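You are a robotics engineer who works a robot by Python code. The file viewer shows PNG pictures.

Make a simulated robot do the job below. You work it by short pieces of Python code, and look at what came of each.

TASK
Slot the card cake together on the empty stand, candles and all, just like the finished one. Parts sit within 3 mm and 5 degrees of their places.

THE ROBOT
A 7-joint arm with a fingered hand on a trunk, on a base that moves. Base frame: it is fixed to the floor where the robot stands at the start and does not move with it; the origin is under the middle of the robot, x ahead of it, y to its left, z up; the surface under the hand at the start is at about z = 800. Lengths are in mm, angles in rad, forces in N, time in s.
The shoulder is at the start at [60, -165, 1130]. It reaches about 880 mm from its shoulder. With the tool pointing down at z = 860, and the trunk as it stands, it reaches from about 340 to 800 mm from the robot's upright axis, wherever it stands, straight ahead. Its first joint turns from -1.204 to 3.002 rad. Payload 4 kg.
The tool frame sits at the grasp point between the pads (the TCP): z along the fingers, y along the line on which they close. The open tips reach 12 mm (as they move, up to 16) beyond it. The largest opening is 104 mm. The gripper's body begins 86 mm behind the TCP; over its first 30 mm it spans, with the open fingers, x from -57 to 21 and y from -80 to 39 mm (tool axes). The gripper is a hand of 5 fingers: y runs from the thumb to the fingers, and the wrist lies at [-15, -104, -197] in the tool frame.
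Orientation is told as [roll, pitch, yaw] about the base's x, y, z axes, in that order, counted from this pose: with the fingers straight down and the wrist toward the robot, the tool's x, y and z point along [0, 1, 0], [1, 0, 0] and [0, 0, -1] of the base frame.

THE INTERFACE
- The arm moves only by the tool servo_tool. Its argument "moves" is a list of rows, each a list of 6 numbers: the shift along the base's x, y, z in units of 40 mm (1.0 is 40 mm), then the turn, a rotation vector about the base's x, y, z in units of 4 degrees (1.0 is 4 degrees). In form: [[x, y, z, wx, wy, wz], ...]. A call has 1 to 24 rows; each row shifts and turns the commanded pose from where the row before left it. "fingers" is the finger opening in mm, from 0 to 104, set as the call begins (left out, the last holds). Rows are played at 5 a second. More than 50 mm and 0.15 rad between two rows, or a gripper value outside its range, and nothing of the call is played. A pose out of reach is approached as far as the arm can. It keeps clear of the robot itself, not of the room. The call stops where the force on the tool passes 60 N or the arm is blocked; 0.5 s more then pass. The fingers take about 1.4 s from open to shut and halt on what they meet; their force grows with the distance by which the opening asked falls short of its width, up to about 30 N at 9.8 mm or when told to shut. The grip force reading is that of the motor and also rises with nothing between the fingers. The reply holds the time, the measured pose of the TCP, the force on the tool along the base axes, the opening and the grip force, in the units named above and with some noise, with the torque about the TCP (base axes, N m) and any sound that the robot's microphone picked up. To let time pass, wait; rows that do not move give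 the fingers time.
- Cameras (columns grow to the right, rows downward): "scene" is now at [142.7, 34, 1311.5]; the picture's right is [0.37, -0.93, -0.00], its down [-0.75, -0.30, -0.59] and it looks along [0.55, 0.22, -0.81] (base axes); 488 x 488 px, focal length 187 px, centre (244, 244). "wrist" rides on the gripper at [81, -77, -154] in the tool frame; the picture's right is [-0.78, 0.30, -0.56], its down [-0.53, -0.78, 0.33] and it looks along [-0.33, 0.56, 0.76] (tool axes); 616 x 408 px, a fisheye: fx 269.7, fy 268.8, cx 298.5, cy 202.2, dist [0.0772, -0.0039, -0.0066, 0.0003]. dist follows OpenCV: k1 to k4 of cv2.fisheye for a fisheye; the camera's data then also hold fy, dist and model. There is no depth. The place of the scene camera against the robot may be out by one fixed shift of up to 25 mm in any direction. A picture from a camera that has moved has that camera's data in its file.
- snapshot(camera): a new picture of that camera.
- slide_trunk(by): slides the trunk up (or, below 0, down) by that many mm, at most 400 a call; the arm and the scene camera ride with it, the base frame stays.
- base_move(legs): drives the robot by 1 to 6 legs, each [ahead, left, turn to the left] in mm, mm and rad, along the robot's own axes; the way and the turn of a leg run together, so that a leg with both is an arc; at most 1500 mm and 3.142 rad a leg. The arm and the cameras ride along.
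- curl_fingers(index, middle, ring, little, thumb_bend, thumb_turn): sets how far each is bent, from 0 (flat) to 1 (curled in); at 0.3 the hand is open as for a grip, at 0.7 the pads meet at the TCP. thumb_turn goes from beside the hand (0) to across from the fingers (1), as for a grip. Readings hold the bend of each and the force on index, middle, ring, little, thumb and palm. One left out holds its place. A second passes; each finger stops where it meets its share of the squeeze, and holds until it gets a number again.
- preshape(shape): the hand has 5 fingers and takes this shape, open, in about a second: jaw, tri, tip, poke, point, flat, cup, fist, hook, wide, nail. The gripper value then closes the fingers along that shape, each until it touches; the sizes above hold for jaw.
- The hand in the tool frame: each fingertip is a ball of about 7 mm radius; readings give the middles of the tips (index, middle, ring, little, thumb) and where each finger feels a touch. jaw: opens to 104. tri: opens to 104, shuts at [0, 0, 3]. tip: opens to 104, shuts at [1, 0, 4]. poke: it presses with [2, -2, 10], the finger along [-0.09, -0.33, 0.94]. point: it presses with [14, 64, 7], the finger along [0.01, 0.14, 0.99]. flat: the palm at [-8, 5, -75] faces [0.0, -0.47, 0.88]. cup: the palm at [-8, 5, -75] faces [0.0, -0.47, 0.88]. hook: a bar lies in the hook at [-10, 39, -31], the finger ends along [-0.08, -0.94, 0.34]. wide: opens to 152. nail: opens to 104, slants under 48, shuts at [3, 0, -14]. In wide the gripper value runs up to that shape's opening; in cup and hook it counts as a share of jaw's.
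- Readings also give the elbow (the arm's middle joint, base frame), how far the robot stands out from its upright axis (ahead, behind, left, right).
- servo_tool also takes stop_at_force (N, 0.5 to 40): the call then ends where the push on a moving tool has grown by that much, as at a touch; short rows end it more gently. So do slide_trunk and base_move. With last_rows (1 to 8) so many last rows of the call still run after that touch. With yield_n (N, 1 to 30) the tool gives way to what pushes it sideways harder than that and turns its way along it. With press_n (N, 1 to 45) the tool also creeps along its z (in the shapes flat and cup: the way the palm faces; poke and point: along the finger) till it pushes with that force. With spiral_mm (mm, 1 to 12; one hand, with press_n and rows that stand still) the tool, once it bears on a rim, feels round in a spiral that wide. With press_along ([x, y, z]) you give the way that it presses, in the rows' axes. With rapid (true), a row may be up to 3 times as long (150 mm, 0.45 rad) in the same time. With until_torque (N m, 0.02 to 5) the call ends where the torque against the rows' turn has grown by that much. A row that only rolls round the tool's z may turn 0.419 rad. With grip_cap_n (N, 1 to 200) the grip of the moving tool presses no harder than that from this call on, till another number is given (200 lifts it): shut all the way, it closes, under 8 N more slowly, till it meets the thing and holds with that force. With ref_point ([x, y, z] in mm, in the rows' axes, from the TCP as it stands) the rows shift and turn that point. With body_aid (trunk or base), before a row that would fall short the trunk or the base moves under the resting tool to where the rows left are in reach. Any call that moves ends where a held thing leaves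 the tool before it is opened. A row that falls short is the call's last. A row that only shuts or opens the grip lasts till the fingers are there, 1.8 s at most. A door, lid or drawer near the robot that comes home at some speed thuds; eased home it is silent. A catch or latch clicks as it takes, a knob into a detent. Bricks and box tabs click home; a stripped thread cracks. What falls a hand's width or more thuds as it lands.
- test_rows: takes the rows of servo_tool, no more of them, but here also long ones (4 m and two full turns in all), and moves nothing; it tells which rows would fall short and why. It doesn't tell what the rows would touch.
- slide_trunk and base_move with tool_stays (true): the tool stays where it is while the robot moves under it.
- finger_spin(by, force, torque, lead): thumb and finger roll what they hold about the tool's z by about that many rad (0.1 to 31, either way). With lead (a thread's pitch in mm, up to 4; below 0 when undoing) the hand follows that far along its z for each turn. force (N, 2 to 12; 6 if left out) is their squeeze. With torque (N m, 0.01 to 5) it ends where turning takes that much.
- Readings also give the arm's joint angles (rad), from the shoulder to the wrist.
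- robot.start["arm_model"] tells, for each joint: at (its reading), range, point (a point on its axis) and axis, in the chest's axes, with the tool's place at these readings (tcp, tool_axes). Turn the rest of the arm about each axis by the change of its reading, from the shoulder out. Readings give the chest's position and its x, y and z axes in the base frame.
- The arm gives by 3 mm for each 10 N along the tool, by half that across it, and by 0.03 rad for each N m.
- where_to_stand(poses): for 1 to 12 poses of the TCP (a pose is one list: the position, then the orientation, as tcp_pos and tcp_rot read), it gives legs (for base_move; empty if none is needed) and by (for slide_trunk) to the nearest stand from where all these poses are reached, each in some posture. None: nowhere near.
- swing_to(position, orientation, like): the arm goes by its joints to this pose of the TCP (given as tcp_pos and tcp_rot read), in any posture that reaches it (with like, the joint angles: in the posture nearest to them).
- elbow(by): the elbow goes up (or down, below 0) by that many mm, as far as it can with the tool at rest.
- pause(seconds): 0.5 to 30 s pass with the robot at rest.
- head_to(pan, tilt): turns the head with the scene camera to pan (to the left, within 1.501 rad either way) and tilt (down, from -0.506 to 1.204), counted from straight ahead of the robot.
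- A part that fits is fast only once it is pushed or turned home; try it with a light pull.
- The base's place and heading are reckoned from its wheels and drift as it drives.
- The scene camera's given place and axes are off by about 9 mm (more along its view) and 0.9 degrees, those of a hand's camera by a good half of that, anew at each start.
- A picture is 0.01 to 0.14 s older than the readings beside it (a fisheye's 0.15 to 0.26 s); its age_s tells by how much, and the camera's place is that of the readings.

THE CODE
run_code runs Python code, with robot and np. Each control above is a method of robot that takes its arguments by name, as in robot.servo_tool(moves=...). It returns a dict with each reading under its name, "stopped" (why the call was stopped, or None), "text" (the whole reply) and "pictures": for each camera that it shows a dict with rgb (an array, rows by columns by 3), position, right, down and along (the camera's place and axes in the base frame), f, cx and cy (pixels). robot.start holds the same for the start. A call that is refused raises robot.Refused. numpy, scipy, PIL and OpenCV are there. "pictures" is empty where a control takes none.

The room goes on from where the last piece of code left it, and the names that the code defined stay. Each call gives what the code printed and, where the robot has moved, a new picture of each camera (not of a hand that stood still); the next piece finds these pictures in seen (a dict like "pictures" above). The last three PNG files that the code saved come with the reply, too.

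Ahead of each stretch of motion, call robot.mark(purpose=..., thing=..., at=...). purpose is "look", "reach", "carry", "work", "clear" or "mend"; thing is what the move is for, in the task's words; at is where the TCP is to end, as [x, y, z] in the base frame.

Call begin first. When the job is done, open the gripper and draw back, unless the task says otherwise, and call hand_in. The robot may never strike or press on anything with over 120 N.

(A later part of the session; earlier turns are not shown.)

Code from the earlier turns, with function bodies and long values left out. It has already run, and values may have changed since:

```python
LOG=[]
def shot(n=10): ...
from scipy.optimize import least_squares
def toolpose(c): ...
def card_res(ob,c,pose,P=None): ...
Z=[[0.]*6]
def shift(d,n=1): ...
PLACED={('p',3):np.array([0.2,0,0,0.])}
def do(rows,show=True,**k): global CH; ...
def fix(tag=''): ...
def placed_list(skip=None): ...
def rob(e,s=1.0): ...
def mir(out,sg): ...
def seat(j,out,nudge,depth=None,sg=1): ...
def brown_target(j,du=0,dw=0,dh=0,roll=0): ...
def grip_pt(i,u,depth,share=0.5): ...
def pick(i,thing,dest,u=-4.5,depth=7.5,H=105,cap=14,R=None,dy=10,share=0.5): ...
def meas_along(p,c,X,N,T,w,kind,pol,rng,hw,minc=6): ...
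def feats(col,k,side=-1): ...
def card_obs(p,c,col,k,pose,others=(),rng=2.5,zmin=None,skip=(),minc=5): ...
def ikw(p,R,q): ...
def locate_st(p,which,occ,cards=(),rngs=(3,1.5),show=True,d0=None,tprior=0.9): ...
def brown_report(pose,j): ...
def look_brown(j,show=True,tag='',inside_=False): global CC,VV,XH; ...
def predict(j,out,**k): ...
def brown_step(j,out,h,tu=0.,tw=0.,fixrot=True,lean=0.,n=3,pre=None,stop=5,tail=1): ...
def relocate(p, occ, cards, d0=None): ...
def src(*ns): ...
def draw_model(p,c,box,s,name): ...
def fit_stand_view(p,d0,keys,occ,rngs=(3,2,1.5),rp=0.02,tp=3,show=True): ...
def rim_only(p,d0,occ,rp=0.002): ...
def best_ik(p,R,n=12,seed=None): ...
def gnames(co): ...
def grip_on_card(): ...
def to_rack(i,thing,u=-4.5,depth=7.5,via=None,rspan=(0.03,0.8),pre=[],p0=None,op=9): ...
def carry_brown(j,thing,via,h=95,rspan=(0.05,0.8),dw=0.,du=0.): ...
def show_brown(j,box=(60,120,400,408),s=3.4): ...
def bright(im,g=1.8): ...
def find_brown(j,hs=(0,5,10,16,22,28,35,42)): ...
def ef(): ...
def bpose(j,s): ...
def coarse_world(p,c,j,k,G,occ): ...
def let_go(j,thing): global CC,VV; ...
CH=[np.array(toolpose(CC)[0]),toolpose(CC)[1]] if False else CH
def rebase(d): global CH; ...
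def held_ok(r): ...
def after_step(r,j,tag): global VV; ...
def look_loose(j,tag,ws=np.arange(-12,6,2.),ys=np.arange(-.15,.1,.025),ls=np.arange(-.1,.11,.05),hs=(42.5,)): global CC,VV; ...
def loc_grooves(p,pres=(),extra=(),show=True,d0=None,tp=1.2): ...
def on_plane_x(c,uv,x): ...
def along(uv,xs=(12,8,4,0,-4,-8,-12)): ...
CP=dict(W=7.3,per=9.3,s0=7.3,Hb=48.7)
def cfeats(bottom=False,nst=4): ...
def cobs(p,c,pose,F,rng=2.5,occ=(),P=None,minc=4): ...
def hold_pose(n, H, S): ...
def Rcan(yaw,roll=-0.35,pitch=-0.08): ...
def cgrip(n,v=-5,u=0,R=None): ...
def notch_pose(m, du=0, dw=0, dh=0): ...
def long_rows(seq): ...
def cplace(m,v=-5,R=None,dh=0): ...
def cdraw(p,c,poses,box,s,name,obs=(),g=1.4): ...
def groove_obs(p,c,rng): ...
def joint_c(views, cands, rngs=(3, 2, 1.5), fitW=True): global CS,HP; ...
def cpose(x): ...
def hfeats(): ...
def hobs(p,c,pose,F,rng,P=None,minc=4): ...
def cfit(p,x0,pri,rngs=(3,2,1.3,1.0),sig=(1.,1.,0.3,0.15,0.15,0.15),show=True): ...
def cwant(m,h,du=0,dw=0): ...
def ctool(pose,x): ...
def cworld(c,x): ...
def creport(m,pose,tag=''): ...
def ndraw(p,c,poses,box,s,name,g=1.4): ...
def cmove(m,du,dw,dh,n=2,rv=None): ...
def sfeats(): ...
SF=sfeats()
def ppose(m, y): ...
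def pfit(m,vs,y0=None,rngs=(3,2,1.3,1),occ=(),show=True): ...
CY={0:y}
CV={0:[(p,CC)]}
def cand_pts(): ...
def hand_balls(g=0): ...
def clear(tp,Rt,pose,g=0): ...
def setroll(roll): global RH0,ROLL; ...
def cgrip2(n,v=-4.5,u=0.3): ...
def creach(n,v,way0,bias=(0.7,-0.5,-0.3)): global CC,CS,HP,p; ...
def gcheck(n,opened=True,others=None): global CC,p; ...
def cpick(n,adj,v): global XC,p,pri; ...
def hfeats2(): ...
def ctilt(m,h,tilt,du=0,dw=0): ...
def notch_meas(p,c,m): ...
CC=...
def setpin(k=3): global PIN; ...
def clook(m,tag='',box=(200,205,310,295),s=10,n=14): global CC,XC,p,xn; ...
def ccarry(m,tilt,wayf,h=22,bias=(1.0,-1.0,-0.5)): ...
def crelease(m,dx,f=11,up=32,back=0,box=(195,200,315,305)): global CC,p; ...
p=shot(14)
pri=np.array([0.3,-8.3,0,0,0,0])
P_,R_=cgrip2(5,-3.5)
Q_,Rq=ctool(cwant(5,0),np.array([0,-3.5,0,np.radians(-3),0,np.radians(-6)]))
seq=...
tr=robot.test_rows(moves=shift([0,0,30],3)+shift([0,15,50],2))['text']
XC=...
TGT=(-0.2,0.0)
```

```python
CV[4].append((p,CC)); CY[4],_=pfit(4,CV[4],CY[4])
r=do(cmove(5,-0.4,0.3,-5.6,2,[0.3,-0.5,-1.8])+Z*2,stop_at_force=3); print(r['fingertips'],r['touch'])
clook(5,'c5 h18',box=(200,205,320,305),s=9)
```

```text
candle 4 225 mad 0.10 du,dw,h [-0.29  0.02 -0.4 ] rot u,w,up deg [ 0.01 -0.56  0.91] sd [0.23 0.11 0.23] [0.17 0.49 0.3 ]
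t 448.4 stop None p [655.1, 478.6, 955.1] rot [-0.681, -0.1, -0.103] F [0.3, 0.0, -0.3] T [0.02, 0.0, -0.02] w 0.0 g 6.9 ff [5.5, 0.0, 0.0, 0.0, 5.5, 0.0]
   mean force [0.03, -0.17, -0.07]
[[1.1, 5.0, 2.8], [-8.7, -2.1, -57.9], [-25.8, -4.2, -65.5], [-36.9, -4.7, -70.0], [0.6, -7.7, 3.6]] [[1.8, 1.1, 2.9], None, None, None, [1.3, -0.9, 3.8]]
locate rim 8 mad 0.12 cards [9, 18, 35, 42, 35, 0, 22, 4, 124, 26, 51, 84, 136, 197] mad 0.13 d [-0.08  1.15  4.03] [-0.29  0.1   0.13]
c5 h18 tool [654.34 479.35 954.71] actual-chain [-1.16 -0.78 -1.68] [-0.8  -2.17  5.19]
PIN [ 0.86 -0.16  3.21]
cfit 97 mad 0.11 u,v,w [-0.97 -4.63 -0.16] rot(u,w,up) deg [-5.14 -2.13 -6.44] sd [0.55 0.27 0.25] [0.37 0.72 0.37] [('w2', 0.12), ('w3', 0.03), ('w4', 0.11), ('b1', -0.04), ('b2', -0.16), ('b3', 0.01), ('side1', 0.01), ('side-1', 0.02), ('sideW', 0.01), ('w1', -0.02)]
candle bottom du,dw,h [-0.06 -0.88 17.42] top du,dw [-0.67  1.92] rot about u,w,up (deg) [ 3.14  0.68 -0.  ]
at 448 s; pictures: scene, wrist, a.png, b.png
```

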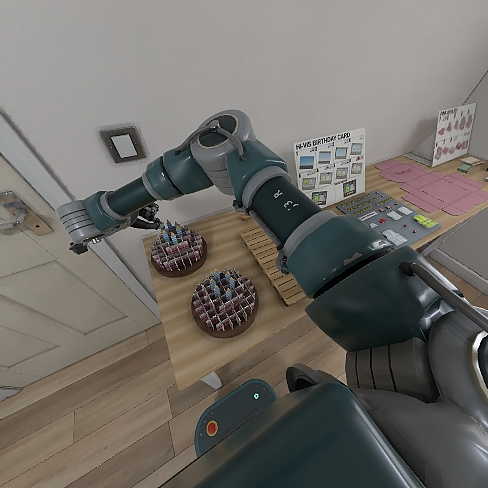

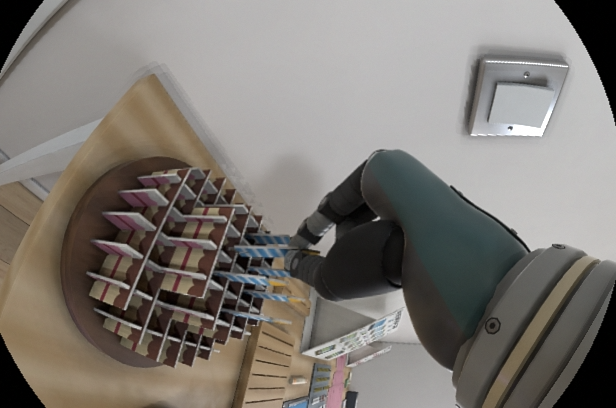

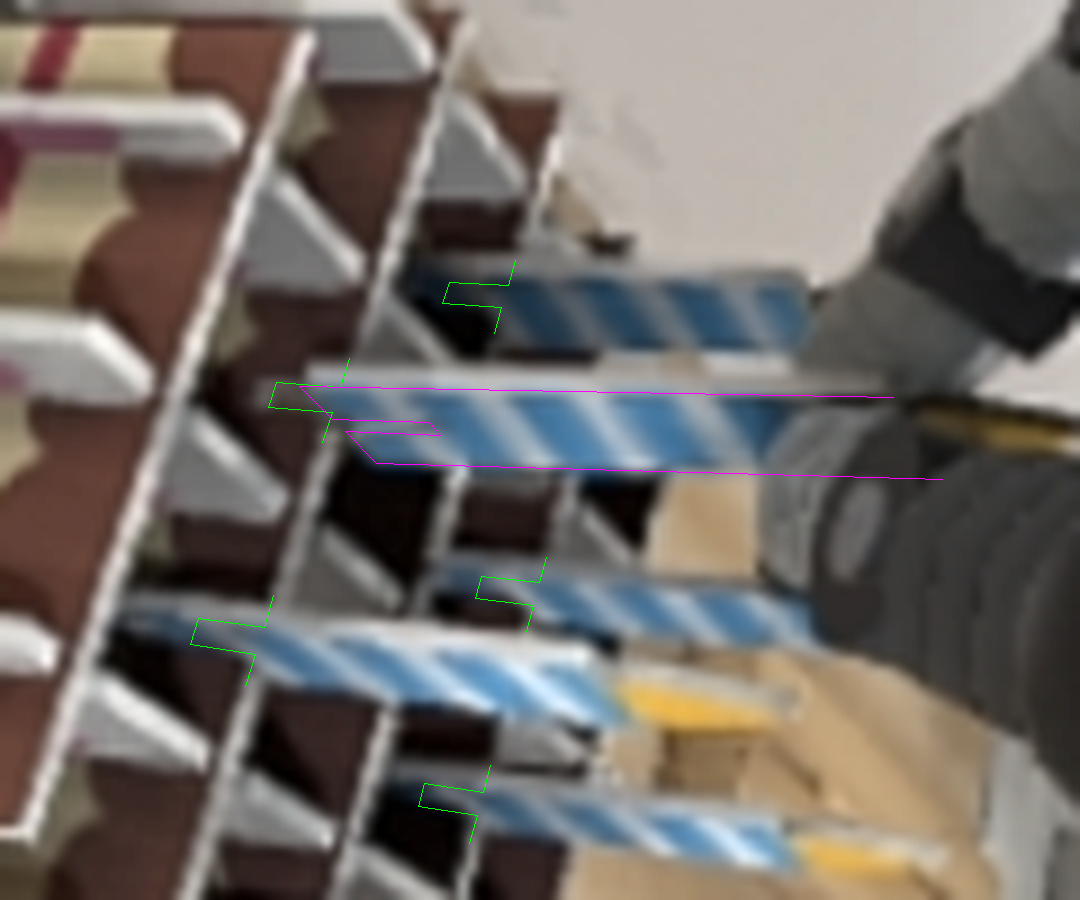

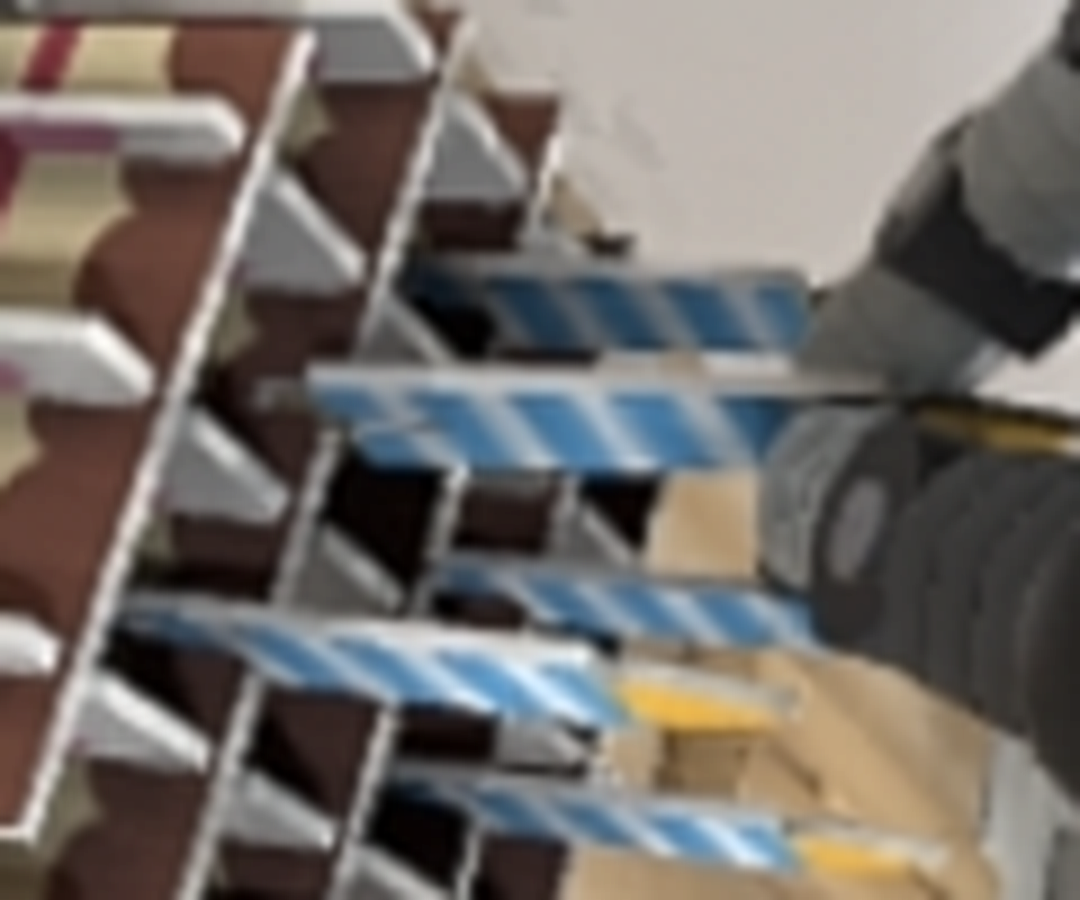

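```python
r=do(cmove(5,-0.1,0.7,-0.3,1)+shift([0,0,-14],7)+Z,stop_at_force=3); print(r['fingertips'],r['touch'])
clook(5,'c5 h3',box=(205,205,325,305),s=9)
print('thumb room',clear(*toolpose(CC),ppose(4,CY[4])),clear(*toolpose(CC),ppose(4,CY[4]),5)); y,_=pfit(4,[(p,CC)],CY[4])
```

```text
t 450.7 stop stopped in row 9: the force on the tool changed by as much as was asked; the commanded pose now lies on the row's line, as far along as the tool got p [655.6, 479.2, 945.2] rot [-0.681, -0.101, -0.103] F [0.7, -0.5, 2.7] T [-0.01, 0.02, -0.02] w 0.0 g 7.4 ff [6.1, 0.0, 0.0, 0.0, 6.0, 0.1]
[[1.1, 5.0, 2.8], [-8.7, -2.1, -57.9], [-25.8, -4.2, -65.5], [-36.9, -4.7, -70.0], [-0.2, -6.2, 2.8]] [[1.1, 1.0, 3.2], None, None, None, [0.5, -0.3, 3.5]]
locate rim 8 mad 0.20 cards [7, 18, 34, 41, 33, 0, 21, 0, 124, 25, 41, 78, 123, 191] mad 0.15 d [0.37 1.07 3.91] [0.36 0.35 0.2 ]
c5 h3 tool [655.89 479.51 944.04] actual-chain [ 0.29  0.31 -1.16] [0.69 1.89 7.36]
PIN [0.85 0.13 3.19]
cfit 96 mad 0.12 u,v,w [-0.95 -4.9  -0.14] rot(u,w,up) deg [-2.54 -0.75 -3.91] sd [0.51 0.29 0.25] [0.41 0.76 0.41] [('w2', 0.08), ('w3', 0.18), ('w4', 0.09), ('b1', -0.1), ('b2', -0.14), ('b3', -0.14), ('side1', 0.04), ('side-1', 0.07), ('sideW', -0.05), ('w1', -0.0)]
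candle bottom du,dw,h [-1.11  3.07  6.99] top du,dw [-0.37  3.57] rot about u,w,up (deg) [ 0.54 -0.85 -2.55]
thumb room 3.187070409748875 1.5616619575413777
candle 4 107 mad 0.14 du,dw,h [ 0.07 -0.04 -0.14] rot u,w,up deg [-0.16 -1.2   0.47] sd [0.33 0.12 0.33] [0.28 1.1  0.41]
at 451 s; pictures: scene, wrist, a.png, b.png
```

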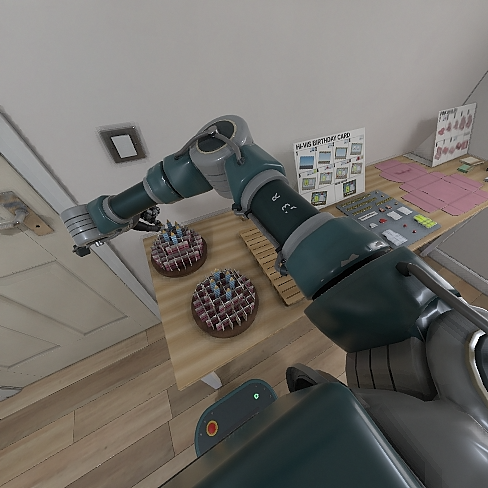

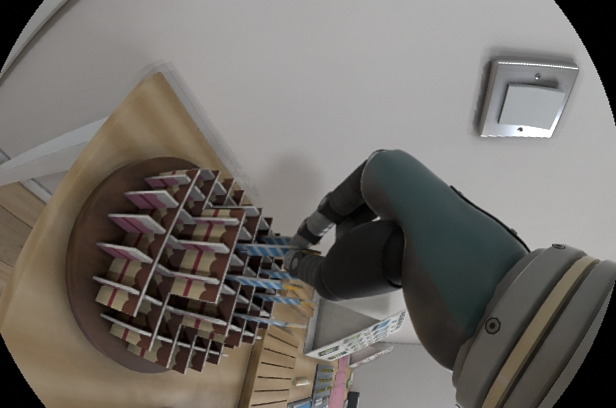

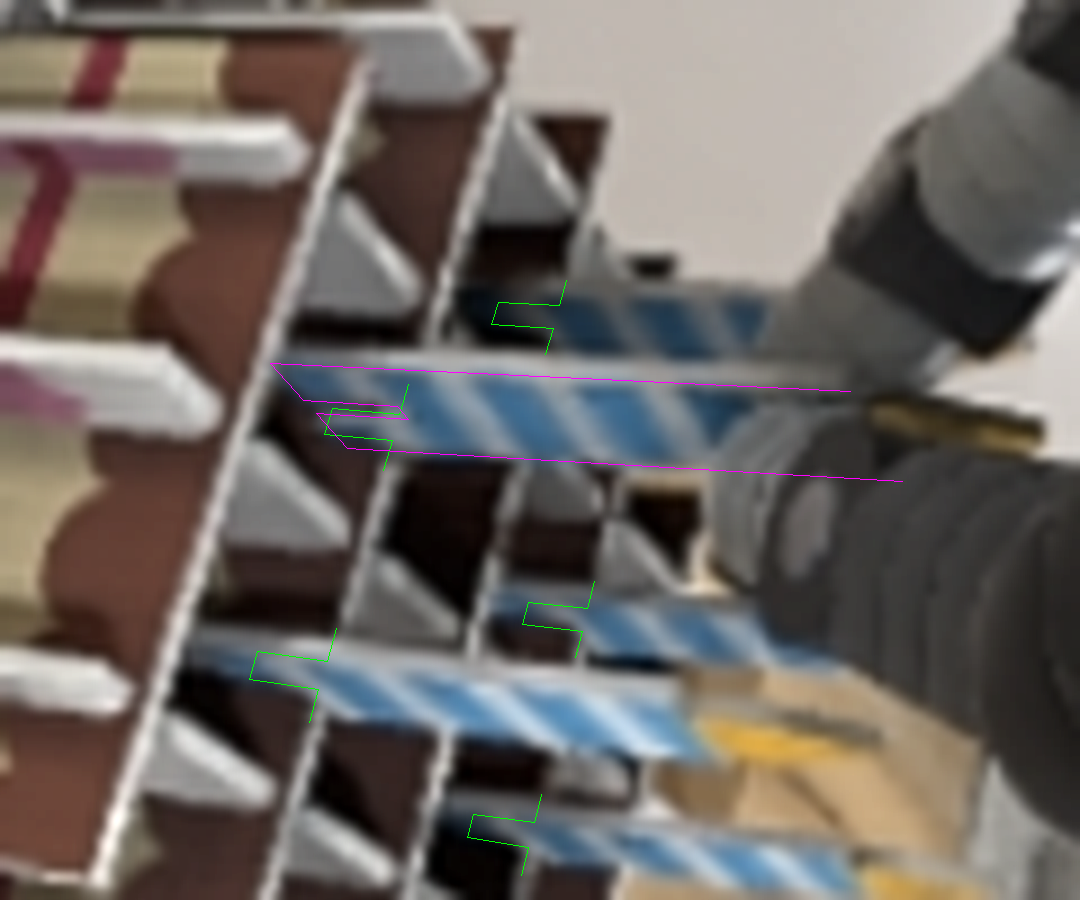

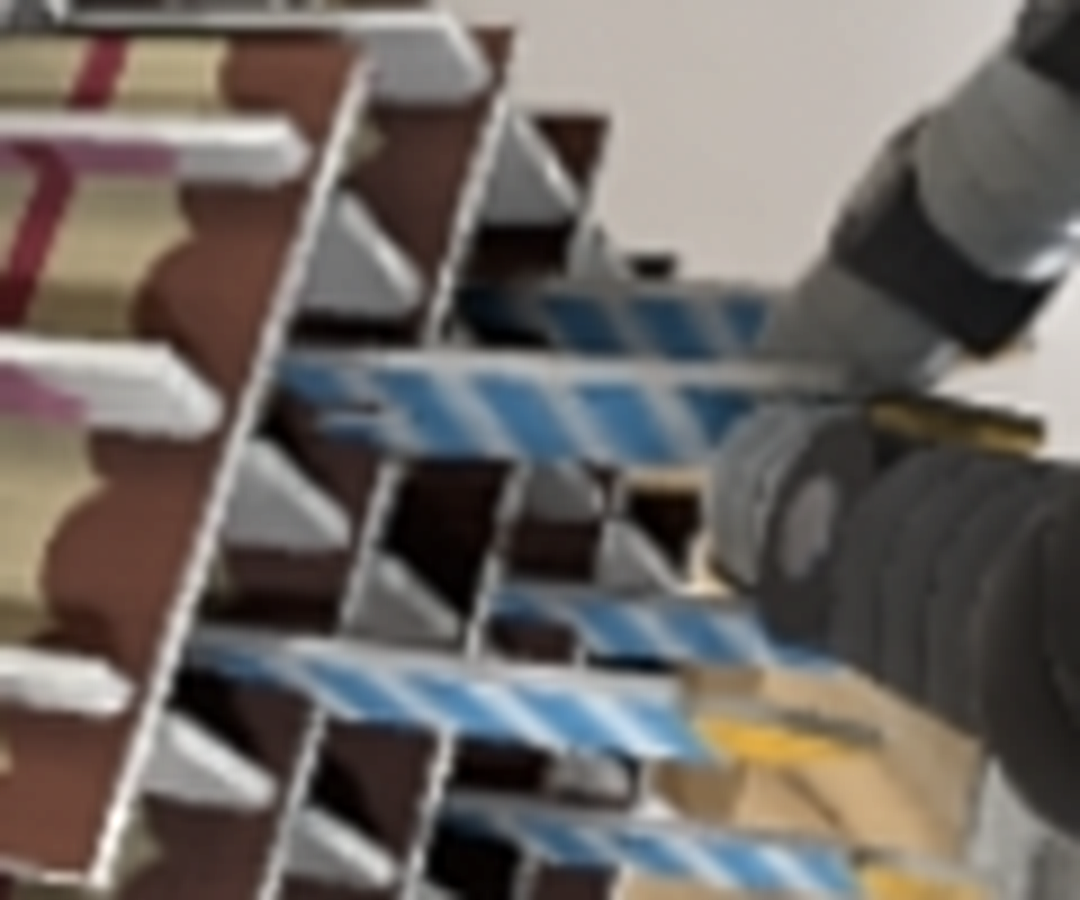

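```python
Q_,_=ctool(ctilt(5,3,3),XC)
robot.mark(purpose='mend',thing='candle 6 of 6',at=[float(x) for x in Q_])
r=do(cmove(5,0,0,2.0,1)+cmove(5,0.3,-1.6,0.3,1)+Z*2,stop_at_force=4); print(r['fingertips'],r['touch'])
clook(5,'c5 h9',box=(205,205,325,305),s=9)
```

```text
t 451.6 stop None p [653.4, 481.0, 945.7] rot [-0.681, -0.1, -0.103] F [0.7, 0.1, 0.3] T [0.02, -0.03, -0.03] w 0.0 g 7.1 ff [5.6, 0.0, 0.0, 0.1, 5.7, 0.0]
   mean force [0.35, -0.12, 0.57]
[[1.1, 5.0, 2.8], [-8.7, -2.1, -57.9], [-25.8, -4.2, -65.5], [-36.9, -4.7, -70.0], [-0.3, -5.7, 1.5]] [[0.3, 1.1, 1.9], None, None, None, [0.6, -1.5, 2.4]]
locate rim 8 mad 0.26 cards [7, 18, 34, 41, 34, 0, 21, 4, 121, 21, 42, 77, 124, 195] mad 0.15 d [-0.   0.6  4.3] [-0.15  0.49  0.68]
c5 h9 tool [653.94 480.01 945.67] actual-chain [-0.07  0.45 -1.83] [1.99 3.79 7.06]
PIN [0.86 0.07 2.72]
cfit 98 mad 0.14 u,v,w [-0.32 -4.32 -0.06] rot(u,w,up) deg [-4.9  -2.11 -5.55] sd [0.53 0.28 0.25] [0.44 0.83 0.38] [('w2', 0.05), ('w3', -0.0), ('w4', 0.02), ('b1', -0.09), ('b2', -0.06), ('b3', -0.25), ('side1', 0.1), ('side-1', 0.01), ('sideW', -0.06), ('w1', 0.05)]
candle bottom du,dw,h [ 0.26 -1.05  8.48] top du,dw [-0.38  1.58] rot about u,w,up (deg) [ 2.95  0.69 -0.93]
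at 452 s; pictures: scene, wrist, a.png, b.png
```

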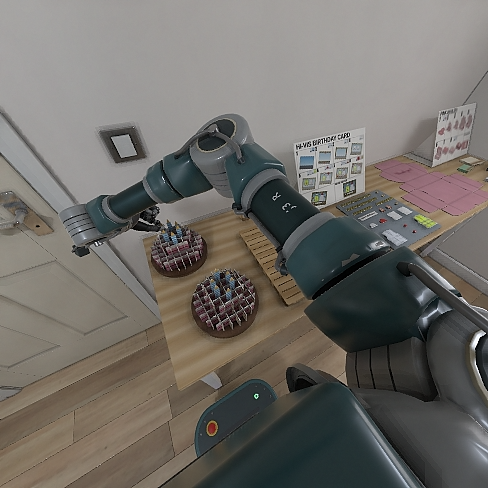

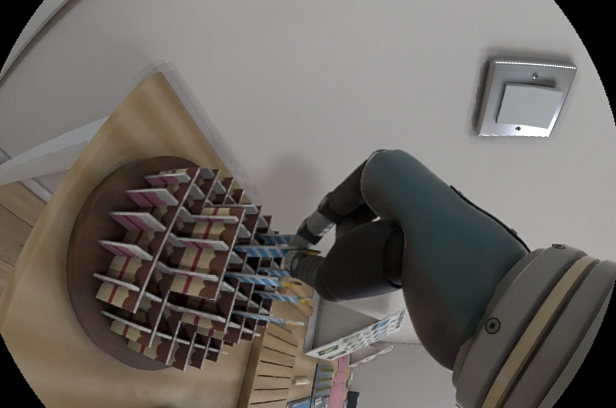

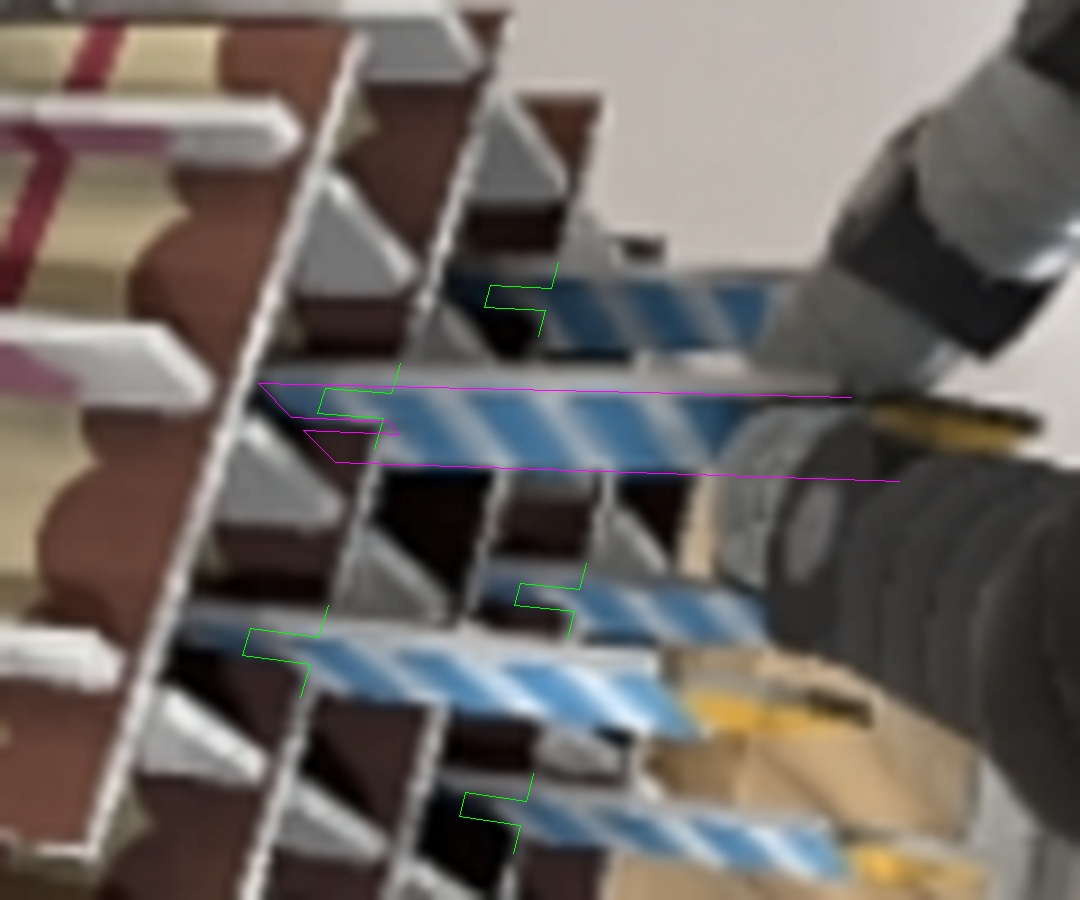

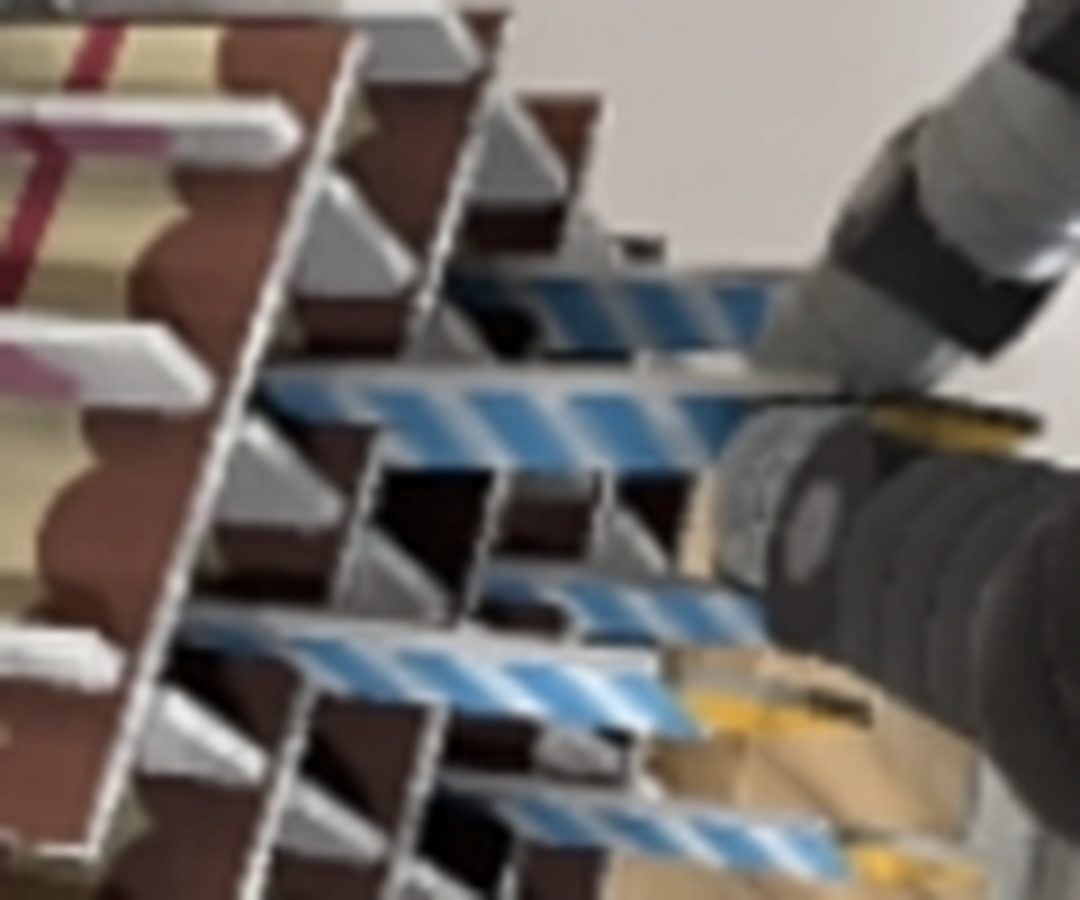

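```python
robot.mark(purpose='carry',thing='candle 6 of 6',at=[float(x) for x in Q_])
r=do(cmove(5,-0.1,0.1,-1.3,1,[0,0,0.6])+shift([0,0,-4.2],3)+Z,stop_at_force=3); print(r['fingertips'],r['touch'])
clook(5,'c5 h3',box=(205,205,325,305),s=9)
print('thumb room',clear(*toolpose(CC),ppose(4,CY[4])),clear(*toolpose(CC),ppose(4,CY[4]),5)); y,_=pfit(4,[(p,CC)],CY[4])
```

```text
t 452.8 stop None p [653.9, 480.1, 940.2] rot [-0.679, -0.1, -0.094] F [-0.7, 0.7, 0.2] T [0.02, -0.03, 0.0] w 0.0 g 6.8 ff [5.7, 0.0, 0.1, 0.1, 5.6, 0.0]
[[1.1, 5.0, 2.8], [-8.7, -2.1, -57.9], [-25.8, -4.2, -65.5], [-36.9, -4.7, -70.0], [-0.3, -5.7, 1.5]] [[1.1, 1.3, 2.9], None, None, None, [1.8, -1.1, 3.0]]
locate rim 9 mad 0.15 cards [7, 18, 34, 42, 34, 0, 21, 4, 120, 22, 39, 78, 118, 191] mad 0.14 d [0.58 1.24 3.33] [0.88 0.54 1.37]
c5 h3 tool [653.71 479.34 941.15] actual-chain [-0.4  -0.13 -0.85] [2.16 2.74 6.07]
PIN [0.83 0.07 2.63]
cfit 92 mad 0.07 u,v,w [-0.68 -4.16 -0.08] rot(u,w,up) deg [-3.64 -0.25 -4.01] sd [0.5  0.29 0.25] [0.45 0.83 0.39] [('w2', 0.17), ('w3', 0.06), ('w4', 0.01), ('b1', -0.02), ('b2', -0.15), ('b3', -0.1), ('side1', 0.1), ('side-1', 0.04), ('sideW', -0.03), ('w1', -0.02)]
candle bottom du,dw,h [-1.57 -0.22  3.82] top du,dw [-0.51  1.32] rot about u,w,up (deg) [ 1.71 -1.21 -1.94]
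thumb room 0.33636978083185554 -1.2798609833919077
candle 4 110 mad 0.12 du,dw,h [-0.08 -0.05  0.07] rot u,w,up deg [-0.77 -2.35  0.44] sd [0.33 0.13 0.31] [0.29 1.04 0.38]
at 453 s; pictures: scene, wrist, a.png, b.png
```

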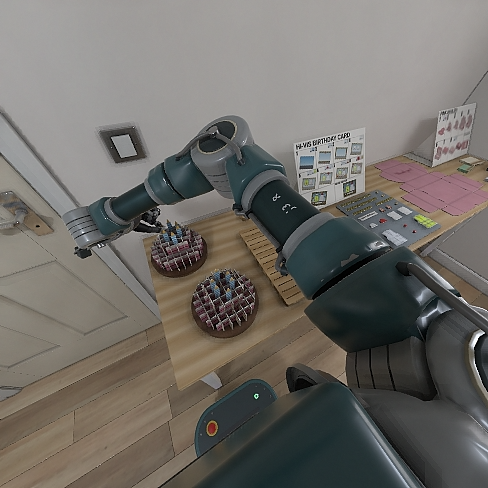

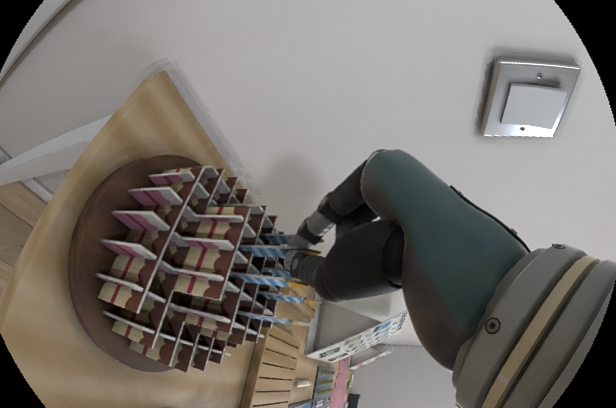

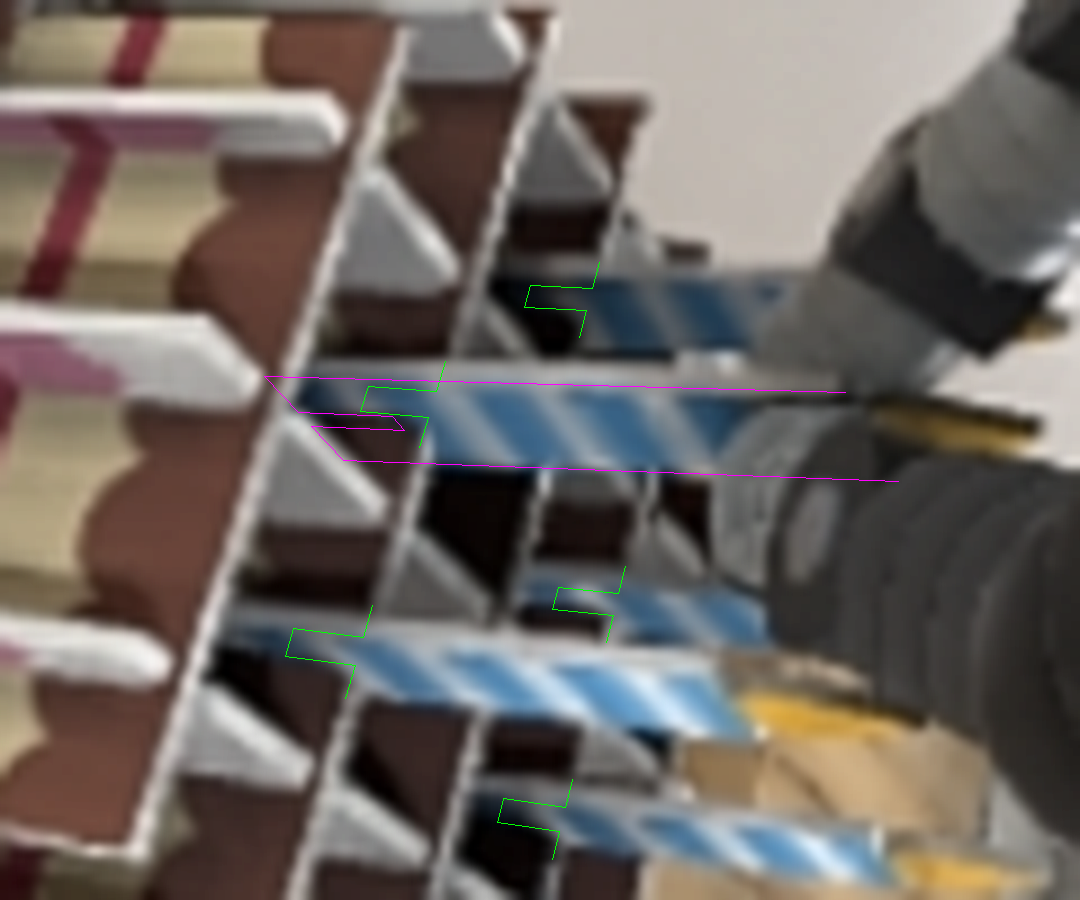

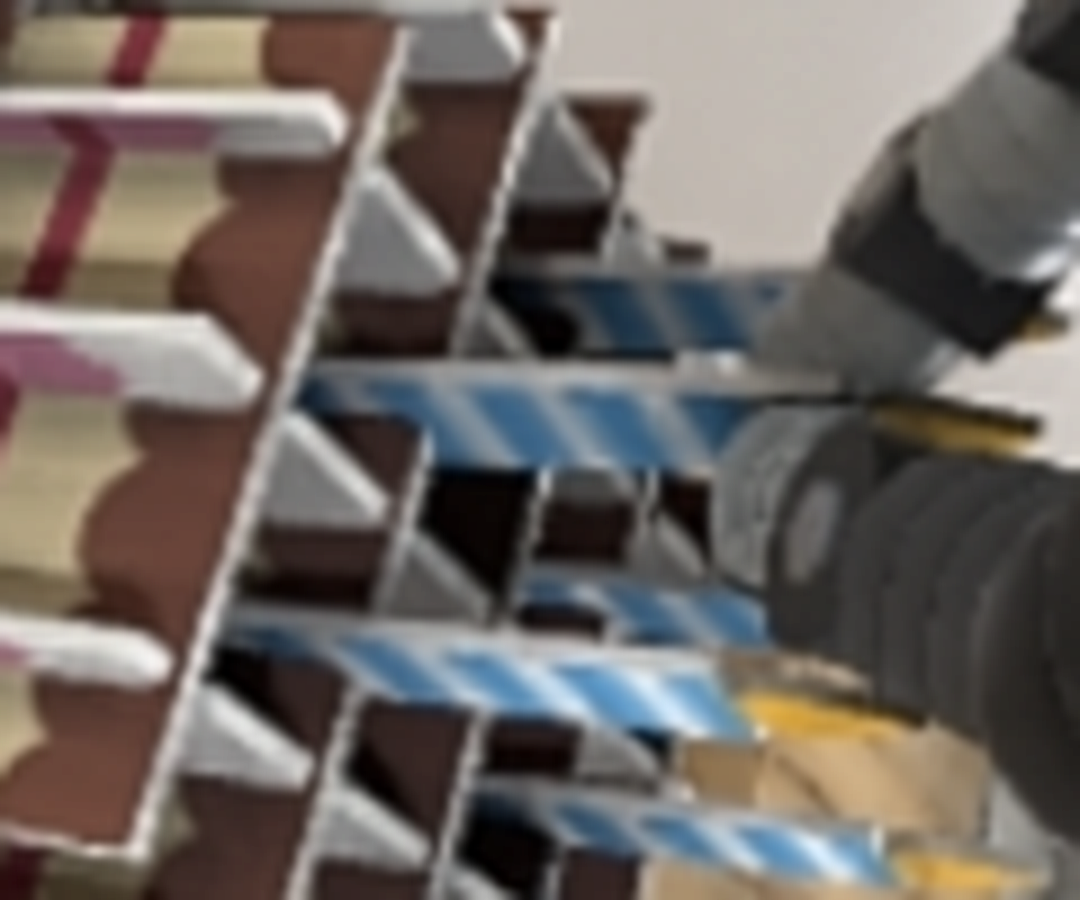

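```python
crelease(5,1.2,f=6.5,up=34,back=-1.6,box=(195,215,315,330))
for j in (4,3,2,1,0): y,_=pfit(j,[(p,CC)],CY[j])
```

```text
t 454.5 stop None p [654.9, 480.7, 975.8] rot [-0.681, -0.097, -0.092] F [0.9, 0.4, 0.2] T [-0.03, 0.03, -0.01] w 7.1 g 0.2 ff [0.0, 0.0, 0.0, 0.0, 0.1, 0.1]
[[0.2, 10.0, 4.9], [-8.9, -3.8, -49.7], [-25.4, -7.5, -56.2], [-36.7, -7.8, -64.5], [-0.3, -10.4, 3.0]]
locate rim 8 mad 0.20 cards [10, 23, 38, 47, 38, 0, 22, 5, 131, 34, 60, 106, 146, 197] mad 0.12 d [0.91 0.49 3.55] [-0.74 -0.06 -0.38]
c5 released tool [655.77 479.91 974.71] actual-chain [ 2.06  0.44 -1.29] [1.2  4.9  5.43]
candle 5 51 mad 0.19 du,dw,h [-0.17 -0.43 -3.43] rot u,w,up deg [ 2.21 -4.25 15.18] sd [0.33 0.19 0.97] [0.68 2.81 0.7 ]
candle 4 110 mad 0.13 du,dw,h [-0.05 -0.04  0.03] rot u,w,up deg [-0.18 -1.63 -0.23] sd [0.33 0.13 0.45] [0.3  1.16 0.41]
candle 3 78 mad 0.12 du,dw,h [ 0.3   0.63 -0.75] rot u,w,up deg [-0.56 -2.21  4.57] sd [0.32 0.23 0.47] [0.44 1.33 0.89]
candle 2 73 mad 0.13 du,dw,h [-0.05 -0.35  1.6 ] rot u,w,up deg [-0.08 -1.35  1.16] sd [0.35 0.12 1.09] [0.43 3.23 0.45]
candle 1 107 mad 0.09 du,dw,h [ 0.12  0.52 -0.16] rot u,w,up deg [-0.37 -1.43  1.07] sd [0.33 0.15 0.36] [0.31 1.29 0.56]
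candle 0 109 mad 0.14 du,dw,h [ 0.12  0.66 -0.48] rot u,w,up deg [ 0.22 -0.75 -0.82] sd [0.34 0.13 0.41] [0.28 1.49 0.51]
at 454 s; pictures: scene, wrist, a.png, b.png
```

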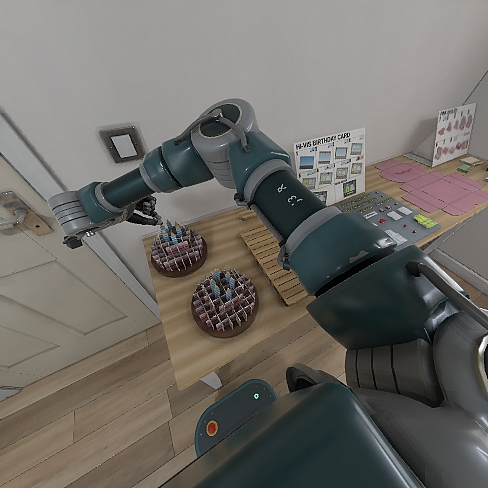

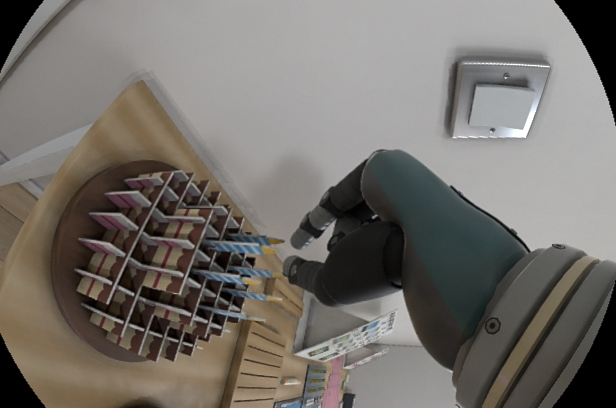

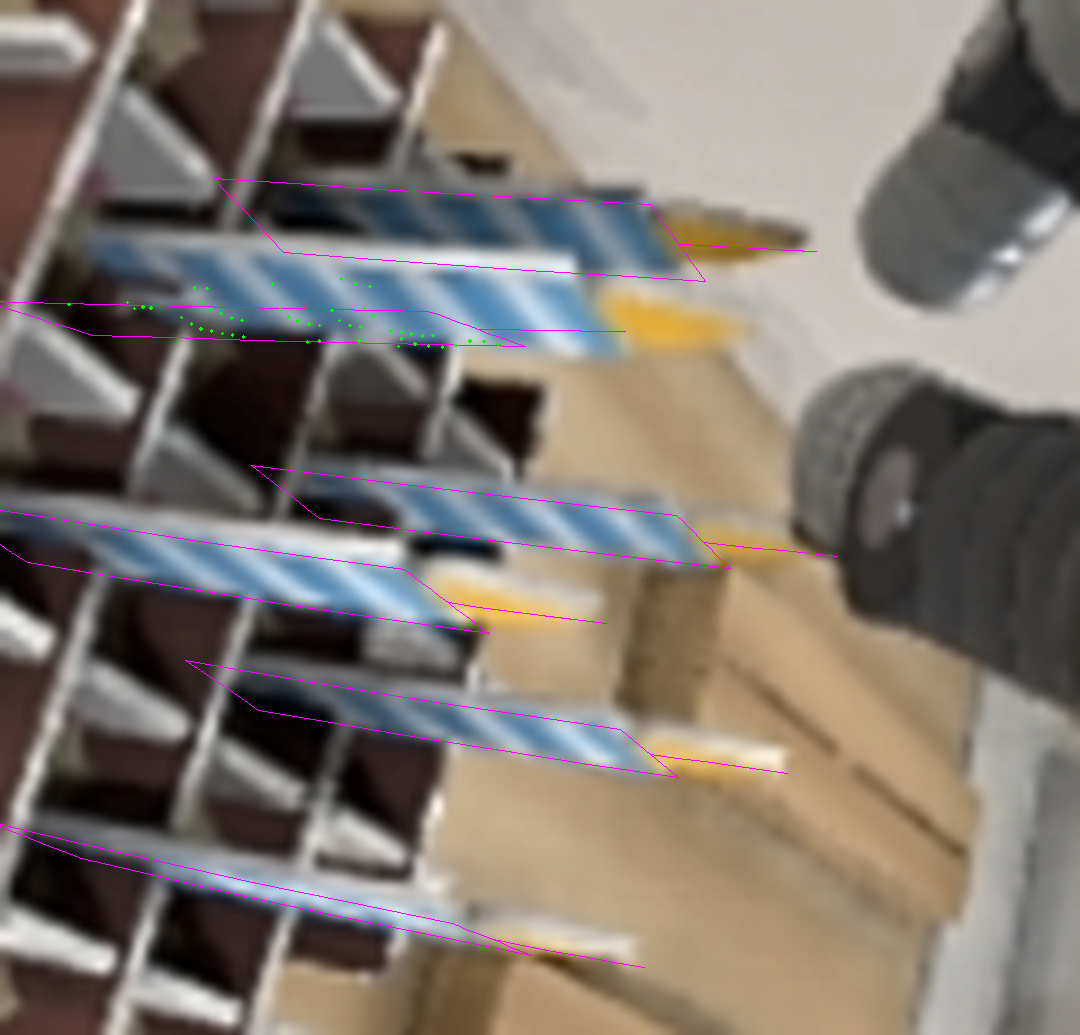

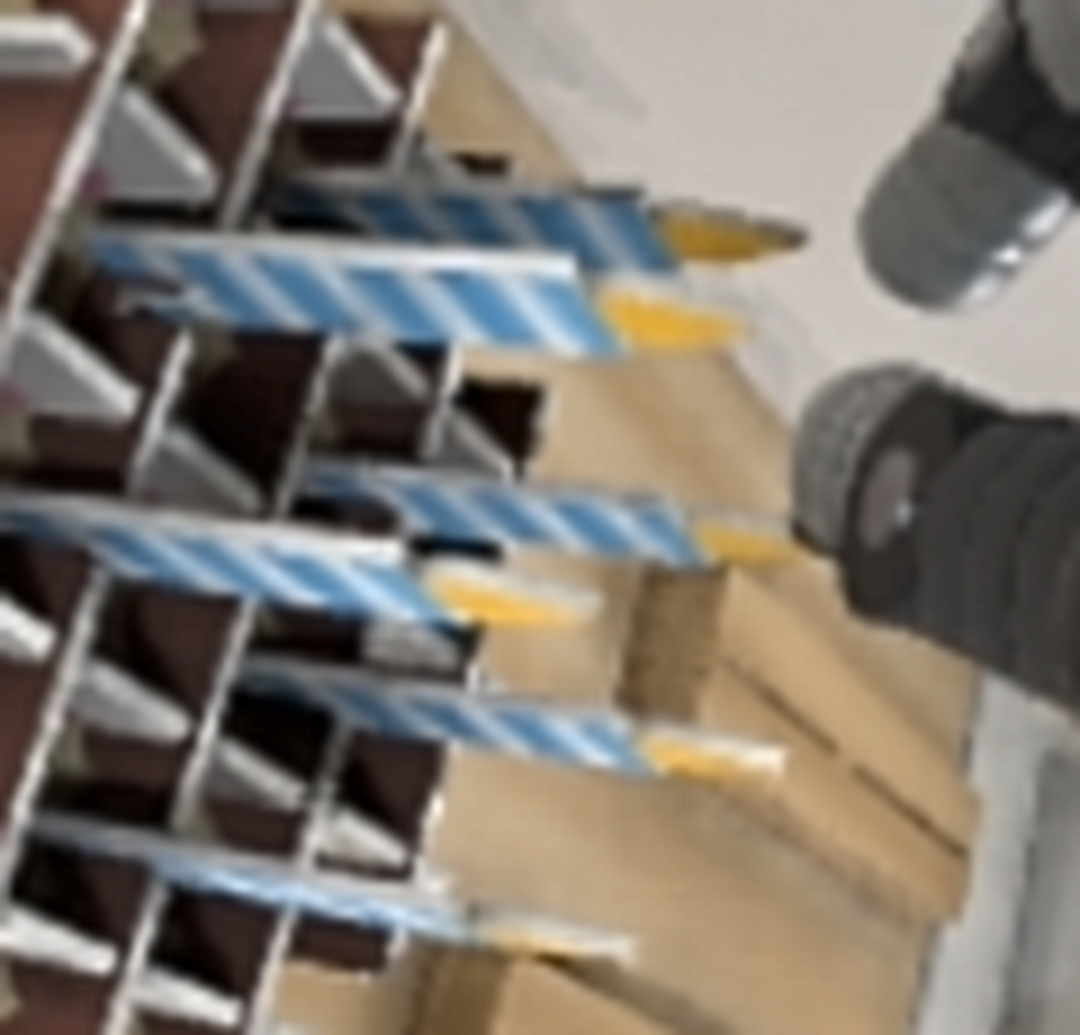

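```python
def pfit2(m,vs,y0,rngs=(3,2,1.3,1),sig=(0.35,5,5,0.1,0.1,0.15),pri=(-0.2,3,7,0,0,0)):
    y=np.array(y0,float)
    for rng in rngs:
        obs=[cobs(p_,c,ppose(m,y),SF,rng) for p_,c in vs]
        so=least_squares(lambda y:np.concatenate([rob(card_res(o,c,ppose(m,y),CP)/max(0.15,0.1*rng),1.5)*0.6 for o,(p_,c) in zip(obs,vs)]+[(y-pri)/sig]),y,x_scale=[1,1,1,.02,.02,.02]); y=so.x
    sd=np.sqrt(np.diag(np.linalg.inv(so.jac.T@so.jac))); e=np.concatenate([card_res(o,c,ppose(m,y),CP) for o,(p_,c) in zip(obs,vs)])
    print('candle',m,len(e),'mad %.2f'%np.median(np.abs(e)),'du,dw,h',y[:3],'rot u,w,up deg',np.degrees(y[3:]),'sd',sd[:3],np.degrees(sd[3:]))
    return y,obs
y5,o5=pfit2(5,[(p,CC)],[-0.2,4,7.5,0,0,-0.03])
cdraw(p,CC,[ppose(5,y5)],(195,225,295,275),11,'a.png',o5)
print([ (r['clock'],r['width'],r['finger forces']) for r in LOG[-4:]])
```

```text
candle 5 114 mad 0.13 du,dw,h [-0.21  3.79  7.45] rot u,w,up deg [-0.41 -1.34  0.73] sd [0.34 0.19 0.37] [0.31 0.85 0.44]
[(450.7, 0.0, [6.1, 0.0, 0.0, 0.0, 6.0, 0.1]), (451.6, 0.0, [5.6, 0.0, 0.0, 0.1, 5.7, 0.0]), (452.8, 0.0, [5.7, 0.0, 0.1, 0.1, 5.6, 0.0]), (454.5, 7.1, [0.0, 0.0, 0.0, 0.0, 0.1, 0.1])]
at 454 s; pictures: a.png
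```

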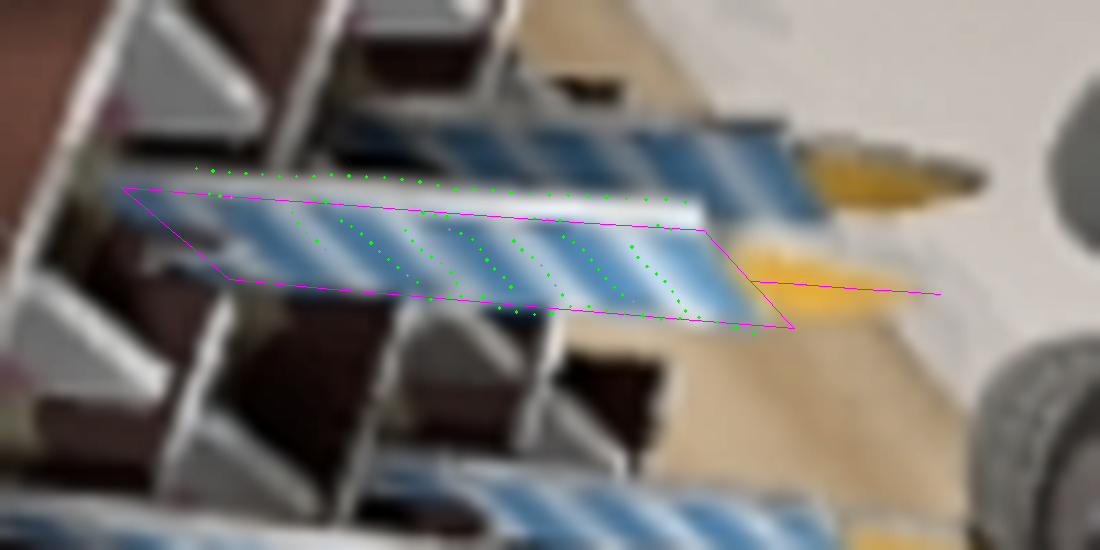

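```python
PIN=np.array([0.9,-0.3,3.2])
t5,R5=ppose(5,y5); p_,R_t=toolpose(CC); want=t5+R5@[0.2,0,3.5]; d=want-(p_+R_t@PIN); print('pinch now',p_+R_t@PIN,'want',want,'d',d)
print('room',clear(p_+d,R_t,ppose(4,CY[4]),10))
d=d+np.array([0.8,0,-0.4])   # the arm's present offset tends to relax
robot.mark(purpose='mend',thing='candle 6 of 6',at=[float(x) for x in p_+d])
r=do(shift([d[0],d[1],-2],1)+shift([0,0,d[2]+2],4)+Z*2,fingers=12,stop_at_force=3); print(r['fingertips'])
p=shot(14); p['open']=True; CC=locate_st(p,[],placed_list(),cards=list(PLACED),rngs=(4,2.5,1.5),tprior=1.5); fix('c5 regrip')
y5b,o5=pfit2(5,[(p,CC)],y5); t5,R5=ppose(5,y5b); p_,R_t=toolpose(CC); print('pinch in candle frame u,w,v',R5.T@(p_+R_t@PIN-t5))
cdraw(p,CC,[ppose(5,y5b)],(215,215,335,295),9,'a.png',o5)
```

```text
pinch now [655.65 478.6  971.65] want [656.39 480.52 949.89] d [  0.74   1.92 -21.76]
room 3.928742321146136
t 456.1 stop None p [655.6, 482.6, 953.0] rot [-0.681, -0.097, -0.092] F [0.4, 0.0, -0.5] T [-0.02, 0.02, -0.02] w 12.9 g 0.1 ff [0.0, 0.1, 0.0, 0.1, 0.0, 0.0]
   mean force [0.41, 0.05, 0.19]
[[1.3, 13.0, 4.2], [-9.2, -4.3, -47.2], [-25.4, -7.5, -56.2], [-35.6, -8.0, -62.7], [0.4, -13.7, 3.3]]
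locate rim 8 mad 0.15 cards [7, 18, 35, 41, 33, 0, 22, 4, 122, 25, 47, 80, 129, 191] mad 0.13 d [0.51 0.39 3.14] [ 0.03 -0.48  0.18]
c5 regrip tool [656.23 481.93 952.89] actual-chain [ 0.98  0.54 -0.96] [1.91 4.81 6.15]
candle 5 114 mad 0.12 du,dw,h [-0.15  3.8   7.6 ] rot u,w,up deg [-0.71 -1.83  1.12] sd [0.34 0.18 0.29] [0.32 0.84 0.4 ]
pinch in candle frame u,w,v [-0.14 -0.07  3.29]
at 456 s; pictures: scene, wrist, a.png
```

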